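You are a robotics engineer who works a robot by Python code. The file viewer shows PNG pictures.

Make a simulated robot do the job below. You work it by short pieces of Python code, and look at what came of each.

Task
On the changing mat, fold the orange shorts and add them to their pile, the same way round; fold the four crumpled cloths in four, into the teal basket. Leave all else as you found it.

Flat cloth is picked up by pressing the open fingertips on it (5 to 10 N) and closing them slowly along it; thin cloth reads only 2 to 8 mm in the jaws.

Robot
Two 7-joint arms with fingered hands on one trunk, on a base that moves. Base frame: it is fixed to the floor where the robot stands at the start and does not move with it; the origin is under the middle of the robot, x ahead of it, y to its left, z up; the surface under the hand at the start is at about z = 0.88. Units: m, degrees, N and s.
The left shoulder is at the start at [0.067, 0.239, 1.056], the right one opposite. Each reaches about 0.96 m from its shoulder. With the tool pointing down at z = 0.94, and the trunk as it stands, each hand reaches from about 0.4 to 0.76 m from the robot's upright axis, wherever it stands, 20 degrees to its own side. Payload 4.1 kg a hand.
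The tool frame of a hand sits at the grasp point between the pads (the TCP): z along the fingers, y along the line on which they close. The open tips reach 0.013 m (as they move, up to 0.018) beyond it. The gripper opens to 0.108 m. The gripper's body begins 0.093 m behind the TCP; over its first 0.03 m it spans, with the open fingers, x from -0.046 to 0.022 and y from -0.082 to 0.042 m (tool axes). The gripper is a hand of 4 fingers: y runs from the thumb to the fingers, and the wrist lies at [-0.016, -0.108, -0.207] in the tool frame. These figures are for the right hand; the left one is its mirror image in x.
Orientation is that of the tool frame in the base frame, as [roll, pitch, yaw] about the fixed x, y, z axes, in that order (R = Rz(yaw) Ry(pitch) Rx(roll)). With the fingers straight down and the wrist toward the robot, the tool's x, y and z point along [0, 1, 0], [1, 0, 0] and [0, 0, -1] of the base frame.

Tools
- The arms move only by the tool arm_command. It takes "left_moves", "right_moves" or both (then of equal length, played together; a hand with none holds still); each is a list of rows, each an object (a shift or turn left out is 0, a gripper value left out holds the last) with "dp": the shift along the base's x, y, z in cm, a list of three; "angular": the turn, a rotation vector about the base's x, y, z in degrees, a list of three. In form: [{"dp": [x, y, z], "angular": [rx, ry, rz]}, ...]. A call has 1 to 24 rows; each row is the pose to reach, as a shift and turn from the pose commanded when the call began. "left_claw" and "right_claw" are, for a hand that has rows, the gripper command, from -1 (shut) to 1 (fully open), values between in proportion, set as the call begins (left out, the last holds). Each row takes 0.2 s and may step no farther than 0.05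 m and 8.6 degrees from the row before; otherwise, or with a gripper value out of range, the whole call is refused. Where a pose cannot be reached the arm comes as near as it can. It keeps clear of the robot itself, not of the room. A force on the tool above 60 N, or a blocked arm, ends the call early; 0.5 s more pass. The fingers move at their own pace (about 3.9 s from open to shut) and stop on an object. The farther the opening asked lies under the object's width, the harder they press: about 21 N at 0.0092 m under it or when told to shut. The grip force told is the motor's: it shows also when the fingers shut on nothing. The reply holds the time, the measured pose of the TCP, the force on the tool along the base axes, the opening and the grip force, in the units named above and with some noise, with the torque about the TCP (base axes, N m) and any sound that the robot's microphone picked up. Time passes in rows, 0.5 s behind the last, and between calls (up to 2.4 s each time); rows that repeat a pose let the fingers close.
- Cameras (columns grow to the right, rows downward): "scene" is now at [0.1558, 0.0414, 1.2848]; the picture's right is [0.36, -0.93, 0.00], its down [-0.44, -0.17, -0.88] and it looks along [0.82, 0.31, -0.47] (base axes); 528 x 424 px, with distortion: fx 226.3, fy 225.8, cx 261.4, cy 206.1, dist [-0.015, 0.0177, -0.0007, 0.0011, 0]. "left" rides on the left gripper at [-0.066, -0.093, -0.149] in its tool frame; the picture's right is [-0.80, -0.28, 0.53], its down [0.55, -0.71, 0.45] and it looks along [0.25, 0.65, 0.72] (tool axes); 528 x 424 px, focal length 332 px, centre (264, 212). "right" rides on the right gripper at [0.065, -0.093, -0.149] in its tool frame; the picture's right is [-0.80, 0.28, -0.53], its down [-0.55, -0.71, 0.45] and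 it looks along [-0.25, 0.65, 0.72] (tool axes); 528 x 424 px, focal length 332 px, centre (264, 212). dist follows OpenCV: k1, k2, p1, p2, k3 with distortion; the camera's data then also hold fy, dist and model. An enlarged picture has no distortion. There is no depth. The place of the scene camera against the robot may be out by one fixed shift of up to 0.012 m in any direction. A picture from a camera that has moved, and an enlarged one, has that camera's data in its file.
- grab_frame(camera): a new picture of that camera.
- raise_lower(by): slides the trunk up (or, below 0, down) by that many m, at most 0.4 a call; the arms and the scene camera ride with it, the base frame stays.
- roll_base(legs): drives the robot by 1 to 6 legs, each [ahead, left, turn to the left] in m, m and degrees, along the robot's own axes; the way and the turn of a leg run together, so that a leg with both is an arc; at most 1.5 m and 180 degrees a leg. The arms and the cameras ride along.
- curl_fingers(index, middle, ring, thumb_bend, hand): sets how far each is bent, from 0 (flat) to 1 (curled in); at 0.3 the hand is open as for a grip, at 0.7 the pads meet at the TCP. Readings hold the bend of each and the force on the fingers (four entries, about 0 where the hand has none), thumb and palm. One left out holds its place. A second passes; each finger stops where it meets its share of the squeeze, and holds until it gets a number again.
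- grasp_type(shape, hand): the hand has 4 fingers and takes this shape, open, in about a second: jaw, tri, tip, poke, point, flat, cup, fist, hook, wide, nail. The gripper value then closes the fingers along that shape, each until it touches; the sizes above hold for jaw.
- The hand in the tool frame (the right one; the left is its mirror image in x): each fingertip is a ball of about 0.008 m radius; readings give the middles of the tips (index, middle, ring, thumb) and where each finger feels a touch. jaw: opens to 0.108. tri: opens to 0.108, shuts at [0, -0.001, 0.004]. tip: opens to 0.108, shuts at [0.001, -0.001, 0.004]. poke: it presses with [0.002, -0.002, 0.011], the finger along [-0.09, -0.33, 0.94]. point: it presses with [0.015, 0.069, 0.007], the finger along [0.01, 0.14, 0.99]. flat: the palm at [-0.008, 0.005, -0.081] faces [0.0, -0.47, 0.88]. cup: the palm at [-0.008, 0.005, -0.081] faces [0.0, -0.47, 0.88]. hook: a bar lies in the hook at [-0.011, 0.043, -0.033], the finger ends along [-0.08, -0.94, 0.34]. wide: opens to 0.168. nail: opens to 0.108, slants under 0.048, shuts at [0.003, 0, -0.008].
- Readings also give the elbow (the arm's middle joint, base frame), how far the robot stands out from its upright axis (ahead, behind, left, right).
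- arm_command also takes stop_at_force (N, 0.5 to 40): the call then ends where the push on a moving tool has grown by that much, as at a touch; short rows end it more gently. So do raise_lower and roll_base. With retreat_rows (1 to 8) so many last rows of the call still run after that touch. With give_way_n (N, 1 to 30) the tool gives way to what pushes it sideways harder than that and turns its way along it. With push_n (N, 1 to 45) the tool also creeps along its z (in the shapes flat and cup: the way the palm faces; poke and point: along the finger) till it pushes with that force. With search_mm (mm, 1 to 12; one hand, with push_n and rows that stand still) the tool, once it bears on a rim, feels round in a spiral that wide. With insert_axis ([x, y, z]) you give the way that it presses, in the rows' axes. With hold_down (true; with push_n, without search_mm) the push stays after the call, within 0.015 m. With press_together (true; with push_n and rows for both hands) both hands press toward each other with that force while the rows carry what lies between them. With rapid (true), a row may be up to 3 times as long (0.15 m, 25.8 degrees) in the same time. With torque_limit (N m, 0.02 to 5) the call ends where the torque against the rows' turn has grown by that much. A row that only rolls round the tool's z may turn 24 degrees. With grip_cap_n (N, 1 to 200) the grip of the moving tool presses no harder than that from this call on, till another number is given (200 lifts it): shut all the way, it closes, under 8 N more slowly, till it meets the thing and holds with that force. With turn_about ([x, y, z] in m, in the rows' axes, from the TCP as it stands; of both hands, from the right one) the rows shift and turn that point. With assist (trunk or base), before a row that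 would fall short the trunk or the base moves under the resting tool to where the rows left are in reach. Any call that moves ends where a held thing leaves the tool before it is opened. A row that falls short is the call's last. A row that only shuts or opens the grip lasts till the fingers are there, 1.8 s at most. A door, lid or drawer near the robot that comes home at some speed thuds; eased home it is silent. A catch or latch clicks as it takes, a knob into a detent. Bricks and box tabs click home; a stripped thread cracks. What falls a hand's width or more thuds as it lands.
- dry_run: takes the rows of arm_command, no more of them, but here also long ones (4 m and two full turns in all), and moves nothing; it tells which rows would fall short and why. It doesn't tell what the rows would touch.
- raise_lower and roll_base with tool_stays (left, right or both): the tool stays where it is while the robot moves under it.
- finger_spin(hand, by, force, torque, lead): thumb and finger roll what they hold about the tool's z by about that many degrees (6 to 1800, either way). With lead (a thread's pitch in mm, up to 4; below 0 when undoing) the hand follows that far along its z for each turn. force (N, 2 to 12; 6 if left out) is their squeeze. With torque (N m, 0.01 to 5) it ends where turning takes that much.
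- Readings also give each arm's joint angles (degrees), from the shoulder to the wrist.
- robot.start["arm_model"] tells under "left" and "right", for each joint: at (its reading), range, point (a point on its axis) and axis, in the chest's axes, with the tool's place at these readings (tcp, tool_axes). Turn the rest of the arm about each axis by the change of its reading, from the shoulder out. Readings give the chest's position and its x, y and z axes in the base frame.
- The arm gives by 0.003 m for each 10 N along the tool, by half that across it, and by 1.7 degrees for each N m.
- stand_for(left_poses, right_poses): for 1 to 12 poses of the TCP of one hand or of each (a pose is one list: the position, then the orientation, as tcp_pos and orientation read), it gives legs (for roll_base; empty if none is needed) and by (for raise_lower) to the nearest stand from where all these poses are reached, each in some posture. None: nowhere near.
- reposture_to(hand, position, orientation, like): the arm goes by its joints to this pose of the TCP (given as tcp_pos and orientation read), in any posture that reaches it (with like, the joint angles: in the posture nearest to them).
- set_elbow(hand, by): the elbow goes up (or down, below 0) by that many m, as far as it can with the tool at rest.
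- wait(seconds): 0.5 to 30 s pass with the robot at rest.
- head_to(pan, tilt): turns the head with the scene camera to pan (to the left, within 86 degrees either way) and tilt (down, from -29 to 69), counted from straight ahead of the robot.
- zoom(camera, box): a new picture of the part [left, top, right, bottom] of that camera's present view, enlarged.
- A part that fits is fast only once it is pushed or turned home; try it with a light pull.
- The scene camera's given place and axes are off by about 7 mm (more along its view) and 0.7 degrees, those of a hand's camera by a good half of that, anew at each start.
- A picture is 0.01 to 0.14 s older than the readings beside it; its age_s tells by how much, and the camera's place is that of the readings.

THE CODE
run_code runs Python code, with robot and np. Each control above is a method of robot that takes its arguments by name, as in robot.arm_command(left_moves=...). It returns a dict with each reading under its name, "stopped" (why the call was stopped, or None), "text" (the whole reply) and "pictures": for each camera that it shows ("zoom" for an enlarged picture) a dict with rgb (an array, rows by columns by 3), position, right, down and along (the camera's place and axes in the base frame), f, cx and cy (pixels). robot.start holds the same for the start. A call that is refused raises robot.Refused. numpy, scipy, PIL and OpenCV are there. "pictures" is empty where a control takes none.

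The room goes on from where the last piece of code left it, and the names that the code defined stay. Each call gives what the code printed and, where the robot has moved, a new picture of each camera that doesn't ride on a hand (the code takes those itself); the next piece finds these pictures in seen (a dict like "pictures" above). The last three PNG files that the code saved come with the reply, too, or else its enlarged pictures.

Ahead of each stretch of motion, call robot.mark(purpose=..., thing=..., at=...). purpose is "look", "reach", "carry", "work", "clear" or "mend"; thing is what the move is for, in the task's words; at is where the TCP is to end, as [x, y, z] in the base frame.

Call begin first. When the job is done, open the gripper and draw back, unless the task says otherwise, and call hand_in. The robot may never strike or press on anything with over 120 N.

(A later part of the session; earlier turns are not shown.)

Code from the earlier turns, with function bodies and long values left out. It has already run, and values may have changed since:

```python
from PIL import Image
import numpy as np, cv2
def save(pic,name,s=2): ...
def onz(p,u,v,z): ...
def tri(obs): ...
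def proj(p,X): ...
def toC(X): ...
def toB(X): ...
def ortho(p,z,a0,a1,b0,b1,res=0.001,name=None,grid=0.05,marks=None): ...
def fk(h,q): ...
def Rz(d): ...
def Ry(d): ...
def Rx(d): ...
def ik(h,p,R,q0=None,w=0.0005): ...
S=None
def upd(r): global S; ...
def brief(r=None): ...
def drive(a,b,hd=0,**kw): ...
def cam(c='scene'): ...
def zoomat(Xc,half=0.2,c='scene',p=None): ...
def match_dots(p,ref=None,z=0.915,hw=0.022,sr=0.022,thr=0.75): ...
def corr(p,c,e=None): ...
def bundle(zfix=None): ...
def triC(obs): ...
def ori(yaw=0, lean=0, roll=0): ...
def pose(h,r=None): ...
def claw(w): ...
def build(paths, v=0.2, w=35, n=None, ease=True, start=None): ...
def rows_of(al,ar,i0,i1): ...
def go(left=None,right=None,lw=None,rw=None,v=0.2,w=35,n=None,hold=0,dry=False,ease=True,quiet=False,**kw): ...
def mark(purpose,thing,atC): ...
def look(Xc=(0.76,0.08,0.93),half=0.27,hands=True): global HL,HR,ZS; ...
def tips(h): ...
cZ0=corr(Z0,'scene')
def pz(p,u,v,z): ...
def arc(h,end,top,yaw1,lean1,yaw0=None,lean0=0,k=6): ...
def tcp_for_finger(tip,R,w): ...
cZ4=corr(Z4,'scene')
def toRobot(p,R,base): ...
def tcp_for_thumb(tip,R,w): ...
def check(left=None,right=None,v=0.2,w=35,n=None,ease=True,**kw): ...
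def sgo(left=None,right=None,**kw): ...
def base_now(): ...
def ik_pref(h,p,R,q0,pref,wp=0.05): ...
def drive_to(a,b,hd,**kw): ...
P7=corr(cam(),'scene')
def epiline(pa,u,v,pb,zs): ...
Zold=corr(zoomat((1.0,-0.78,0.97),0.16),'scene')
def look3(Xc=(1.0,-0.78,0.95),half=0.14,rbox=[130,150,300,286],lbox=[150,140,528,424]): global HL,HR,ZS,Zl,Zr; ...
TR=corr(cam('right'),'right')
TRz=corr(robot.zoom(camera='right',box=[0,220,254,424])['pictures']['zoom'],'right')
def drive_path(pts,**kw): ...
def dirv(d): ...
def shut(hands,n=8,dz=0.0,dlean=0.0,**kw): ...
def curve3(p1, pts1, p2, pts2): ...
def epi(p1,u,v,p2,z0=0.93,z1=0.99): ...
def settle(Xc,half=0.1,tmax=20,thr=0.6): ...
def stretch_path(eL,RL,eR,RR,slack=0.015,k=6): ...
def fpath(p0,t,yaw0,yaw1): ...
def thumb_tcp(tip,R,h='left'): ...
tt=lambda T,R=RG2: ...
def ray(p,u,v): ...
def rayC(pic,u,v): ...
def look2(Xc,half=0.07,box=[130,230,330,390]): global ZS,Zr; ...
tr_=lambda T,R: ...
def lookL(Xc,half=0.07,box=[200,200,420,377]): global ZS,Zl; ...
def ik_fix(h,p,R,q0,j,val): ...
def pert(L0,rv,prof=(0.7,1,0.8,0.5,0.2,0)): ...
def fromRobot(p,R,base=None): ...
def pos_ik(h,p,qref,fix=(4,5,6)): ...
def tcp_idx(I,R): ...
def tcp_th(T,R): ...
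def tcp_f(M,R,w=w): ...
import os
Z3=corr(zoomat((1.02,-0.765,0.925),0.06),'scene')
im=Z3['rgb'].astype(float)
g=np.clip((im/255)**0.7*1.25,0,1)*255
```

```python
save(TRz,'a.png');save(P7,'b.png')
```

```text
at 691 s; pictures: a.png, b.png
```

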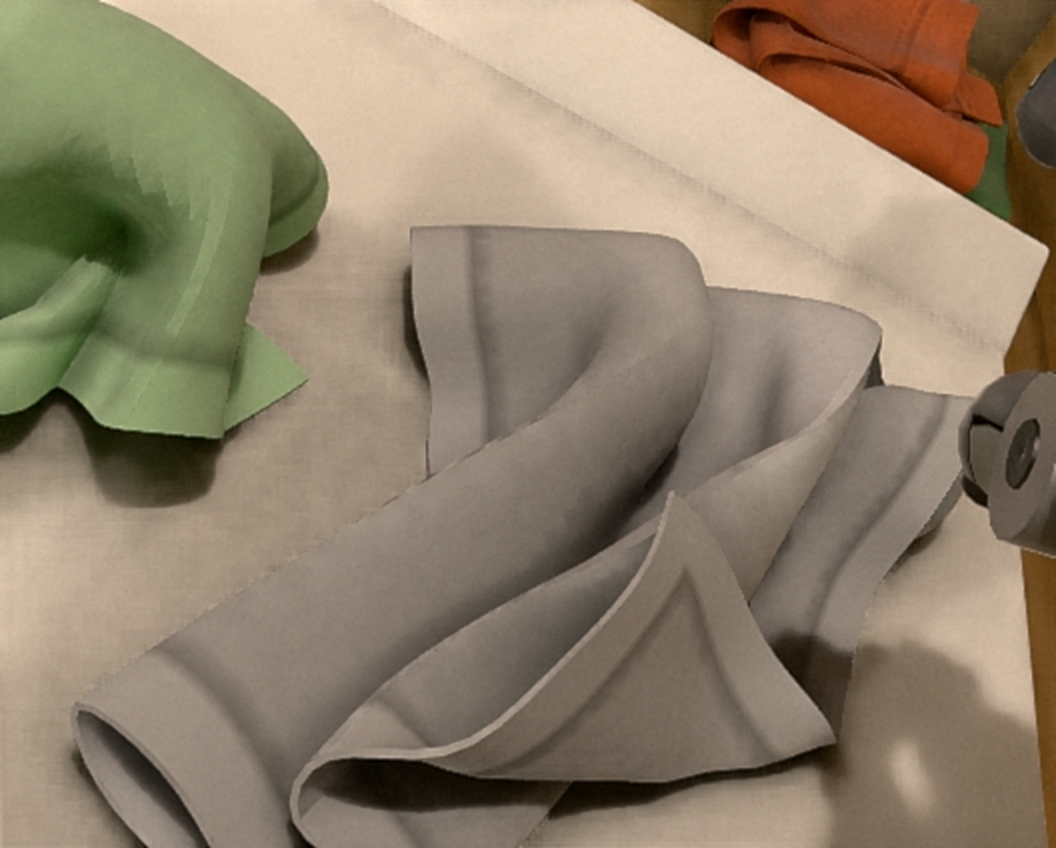

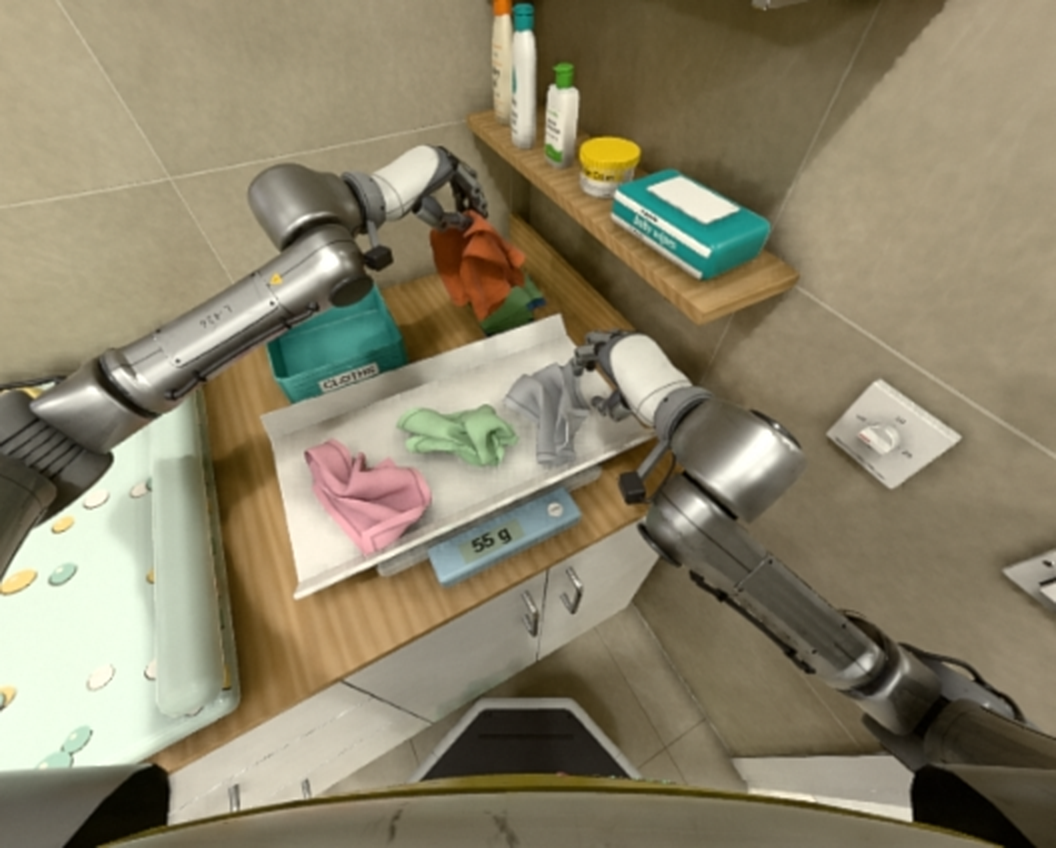

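```python
im=TRz['rgb'][0:125,340:528].astype(float);g=np.clip((im/255)**0.7*1.25,0,1)*255
Image.fromarray(g.astype(np.uint8)).resize((188*6,125*6),Image.BICUBIC).save('a.png')
im=TR['rgb'][195:275,170:270].astype(float);g=np.clip((im/255)**0.7*1.25,0,1)*255
Image.fromarray(g.astype(np.uint8)).resize((1000,800),Image.BICUBIC).save('b.png')
for nme,a,b in [('tab',(733,392),(1001,124)),('nearR',(797,560),(972,192)),('waist far',(608,213),(977,8))]:
    print(nme,triC([(Z3,*a),(TRz,*b)]))
```

```text
tab (array([ 1.036 , -0.8298,  0.9254]), array([0.0005, 0.0005]))
nearR (array([ 0.9503, -0.8075,  0.9267]), array([0.0006, 0.0006]))
waist far (array([ 1.1047, -0.8051,  0.9473]), array([0.0001, 0.0001]))
at 691 s; pictures: a.png, b.png
```

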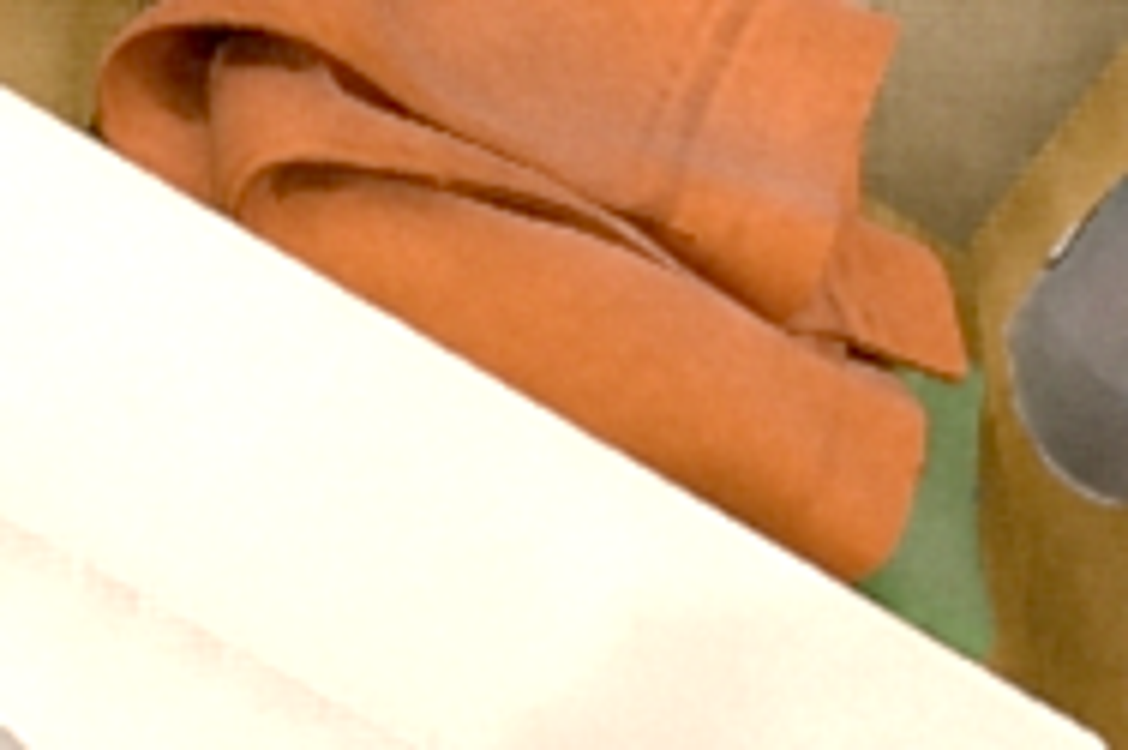

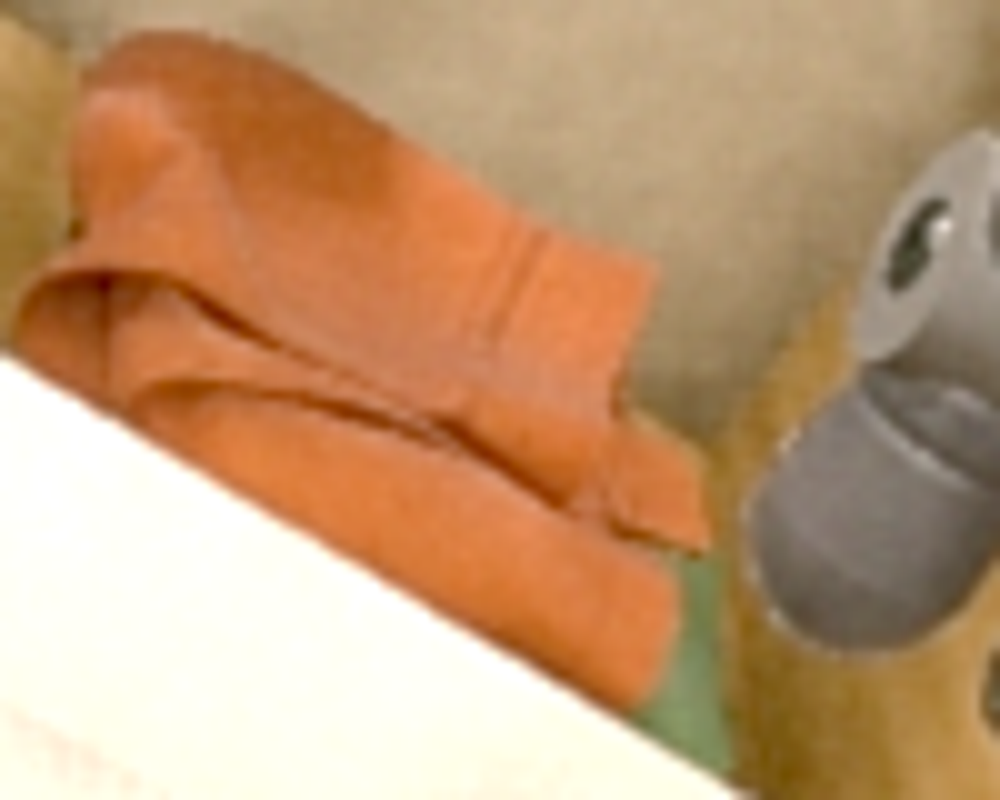

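```python
Lb=[((0.69,0.252,1.085),ori(-12,14,-25)),((0.62,0.25,1.11),ori(-12,18,-25))]
Rb=[((0.85,-0.45,1.11),ori(8,10,5)),((0.68,-0.43,1.13),ori(8,18,12))]
mark('clear','grey cloth',Rb[-1][0])
sgo(Lb,Rb,lw=0.108,rw=0.108,v=0.12)
ZS=corr(zoomat((1.0,-0.58,0.93),0.33),'scene');save(ZS,'a.png')
save(cam('scene'),'b.png')
```

```text
L C=[0.6189 0.2501 1.1103] rpy=[-25.2 -18.2 -11.6] F=[0.3 0.6 0.5] w=0.1058 g=0.0 ff=[0.0, 0.0, 0.0, 0.0, 0.0, 0.0] q=[-10  41  28 138  76 -73  14]
R C=[ 0.6797 -0.43    1.1306] rpy=[ 11.7 -17.9   7.7] F=[-2.5  1.5  1. ] w=0.1034 g=0.0 ff=[0.0, 0.0, 0.0, 0.0, 0.0, 0.0] q=[ 65 102 -98 138  -7 -29 114]
base C=[ 0.1619 -0.1271] hd=0.3 chest z=1.334 out=[0.59, 0.29, 0.58, 0.69] t=695.2
at 695 s; pictures: scene, a.png, b.png
```

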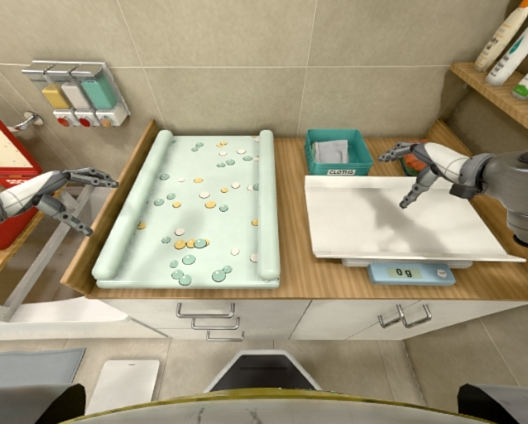

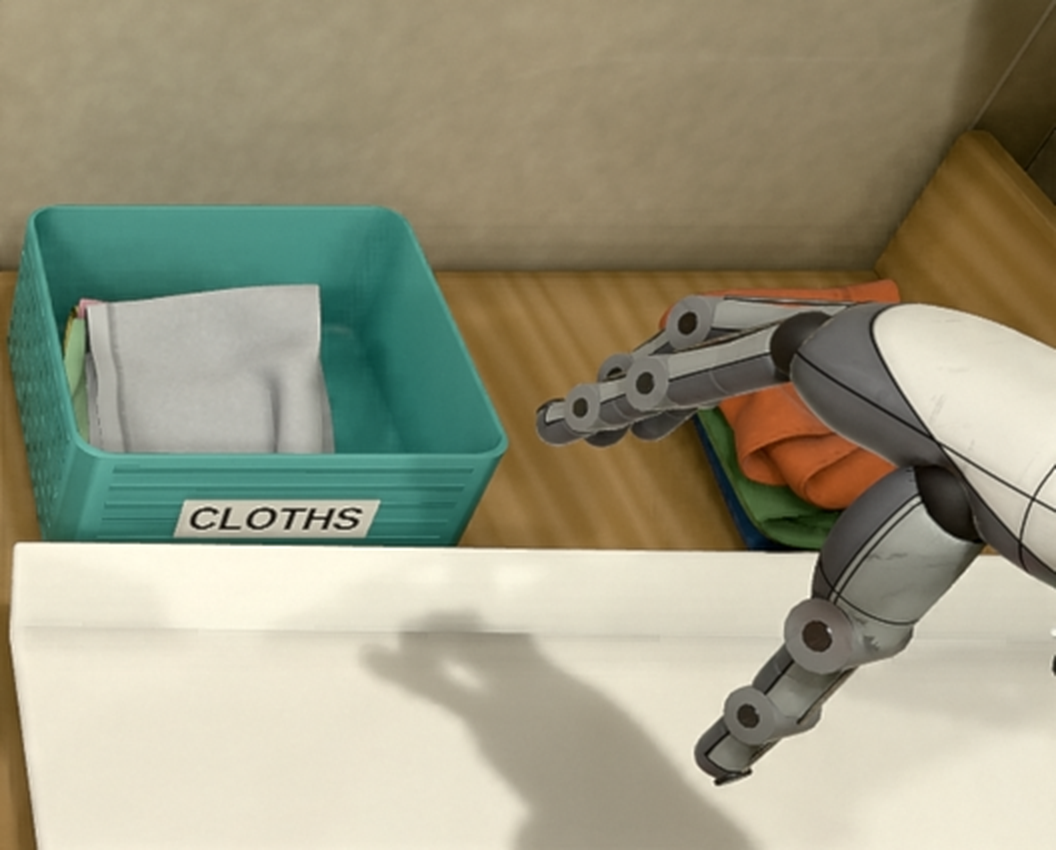

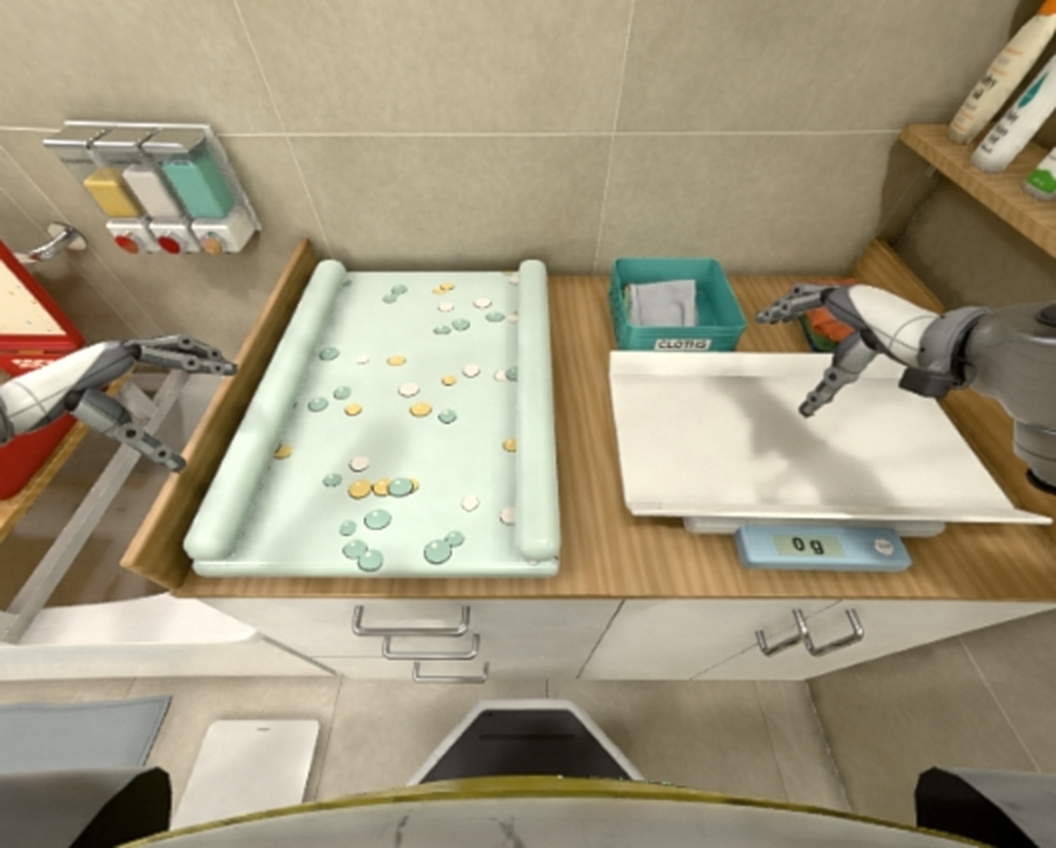

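```python
print('elbow R',toC(np.array(S['right_elbow'])),'elbow L',toC(np.array(S['left_elbow'])))
HR=corr(cam('right'),'right');save(HR,'a.png')
HL=corr(cam('left'),'left');save(HL,'b.png')
Zs_=robot.zoom(camera='scene',box=[408,0,528,130])['pictures']['zoom'];save(Zs_,'c.png')
```

```text
elbow R [ 0.3103 -0.7319  1.427 ] elbow L [0.1975 0.3754 1.055 ]
at 695 s; pictures: a.png, b.png, c.png
```

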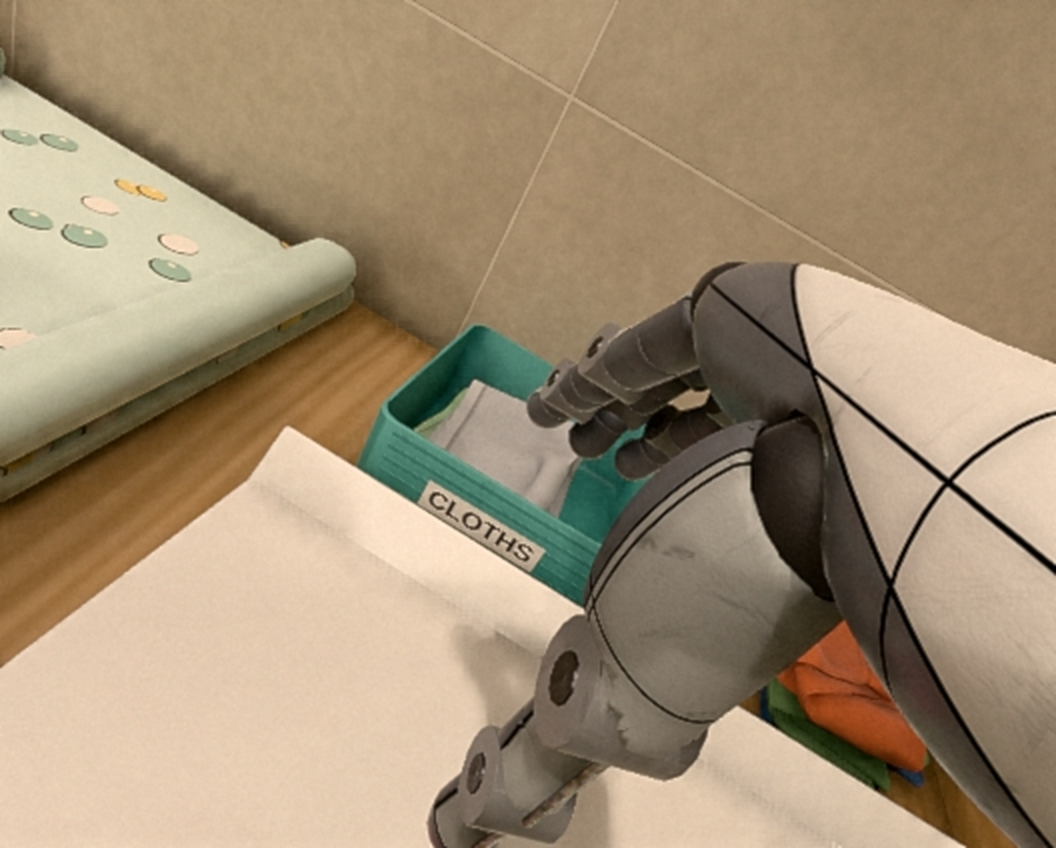

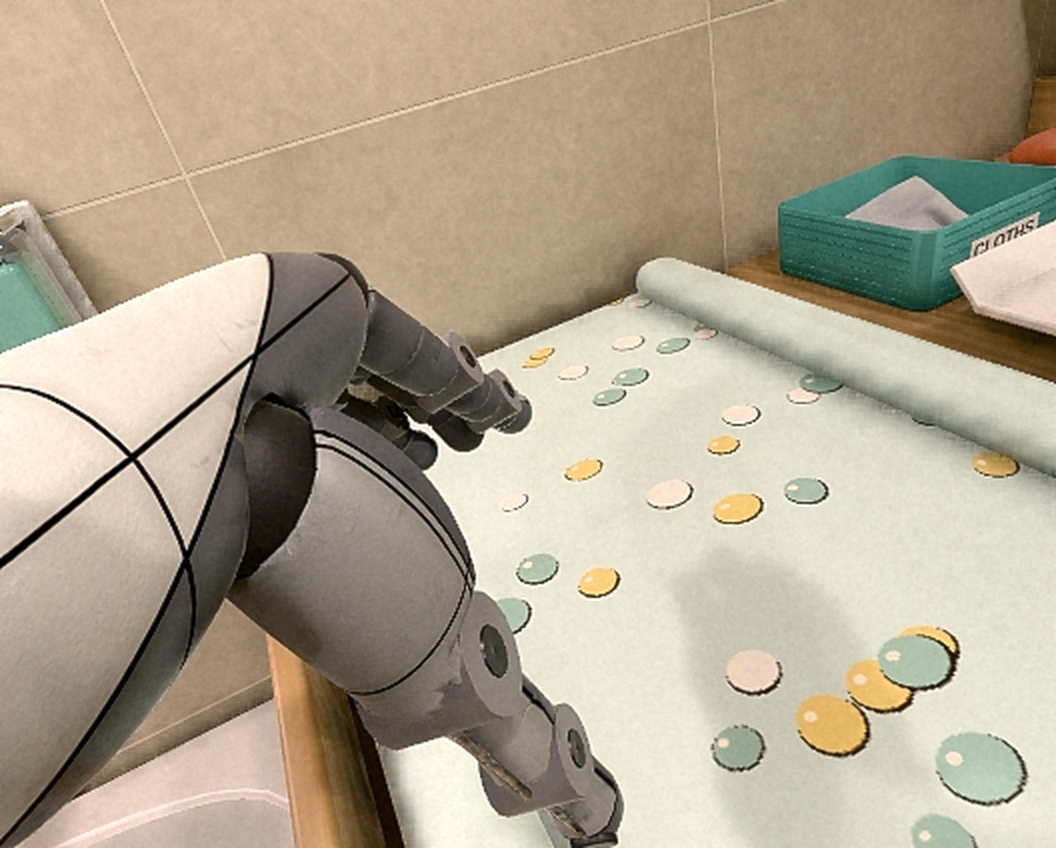

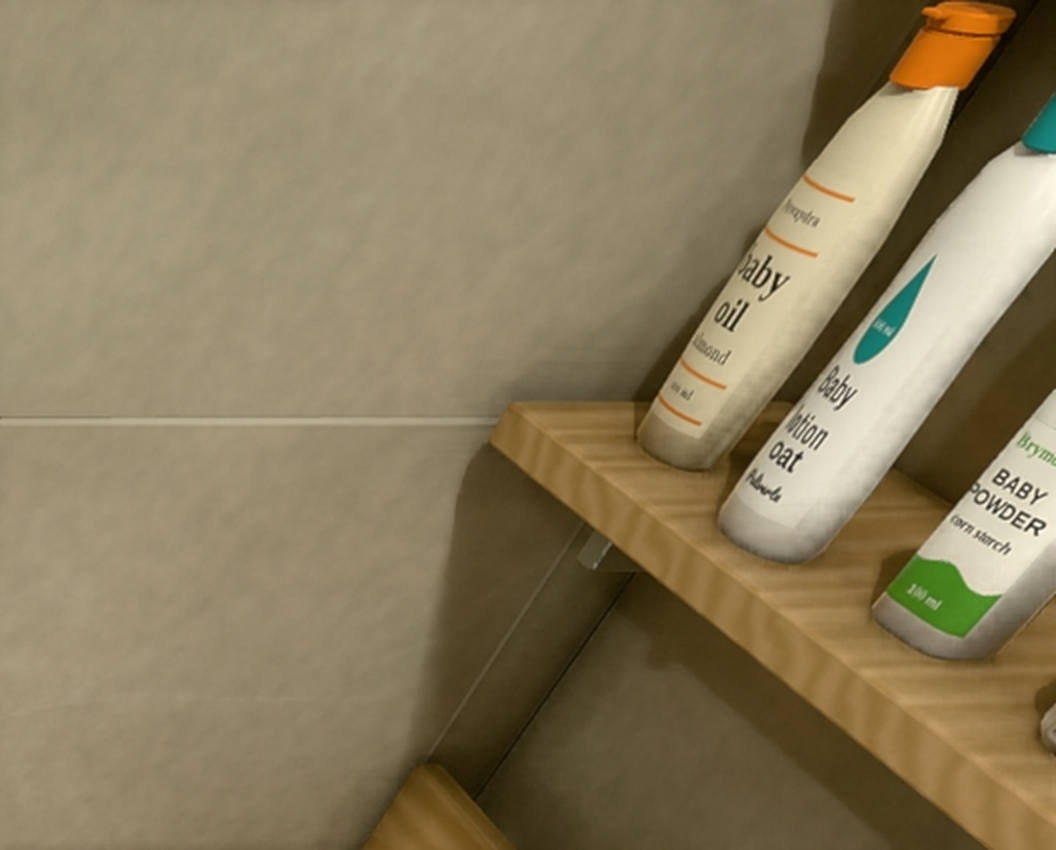

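Request:
hand_in()

```text
Handed in.
```

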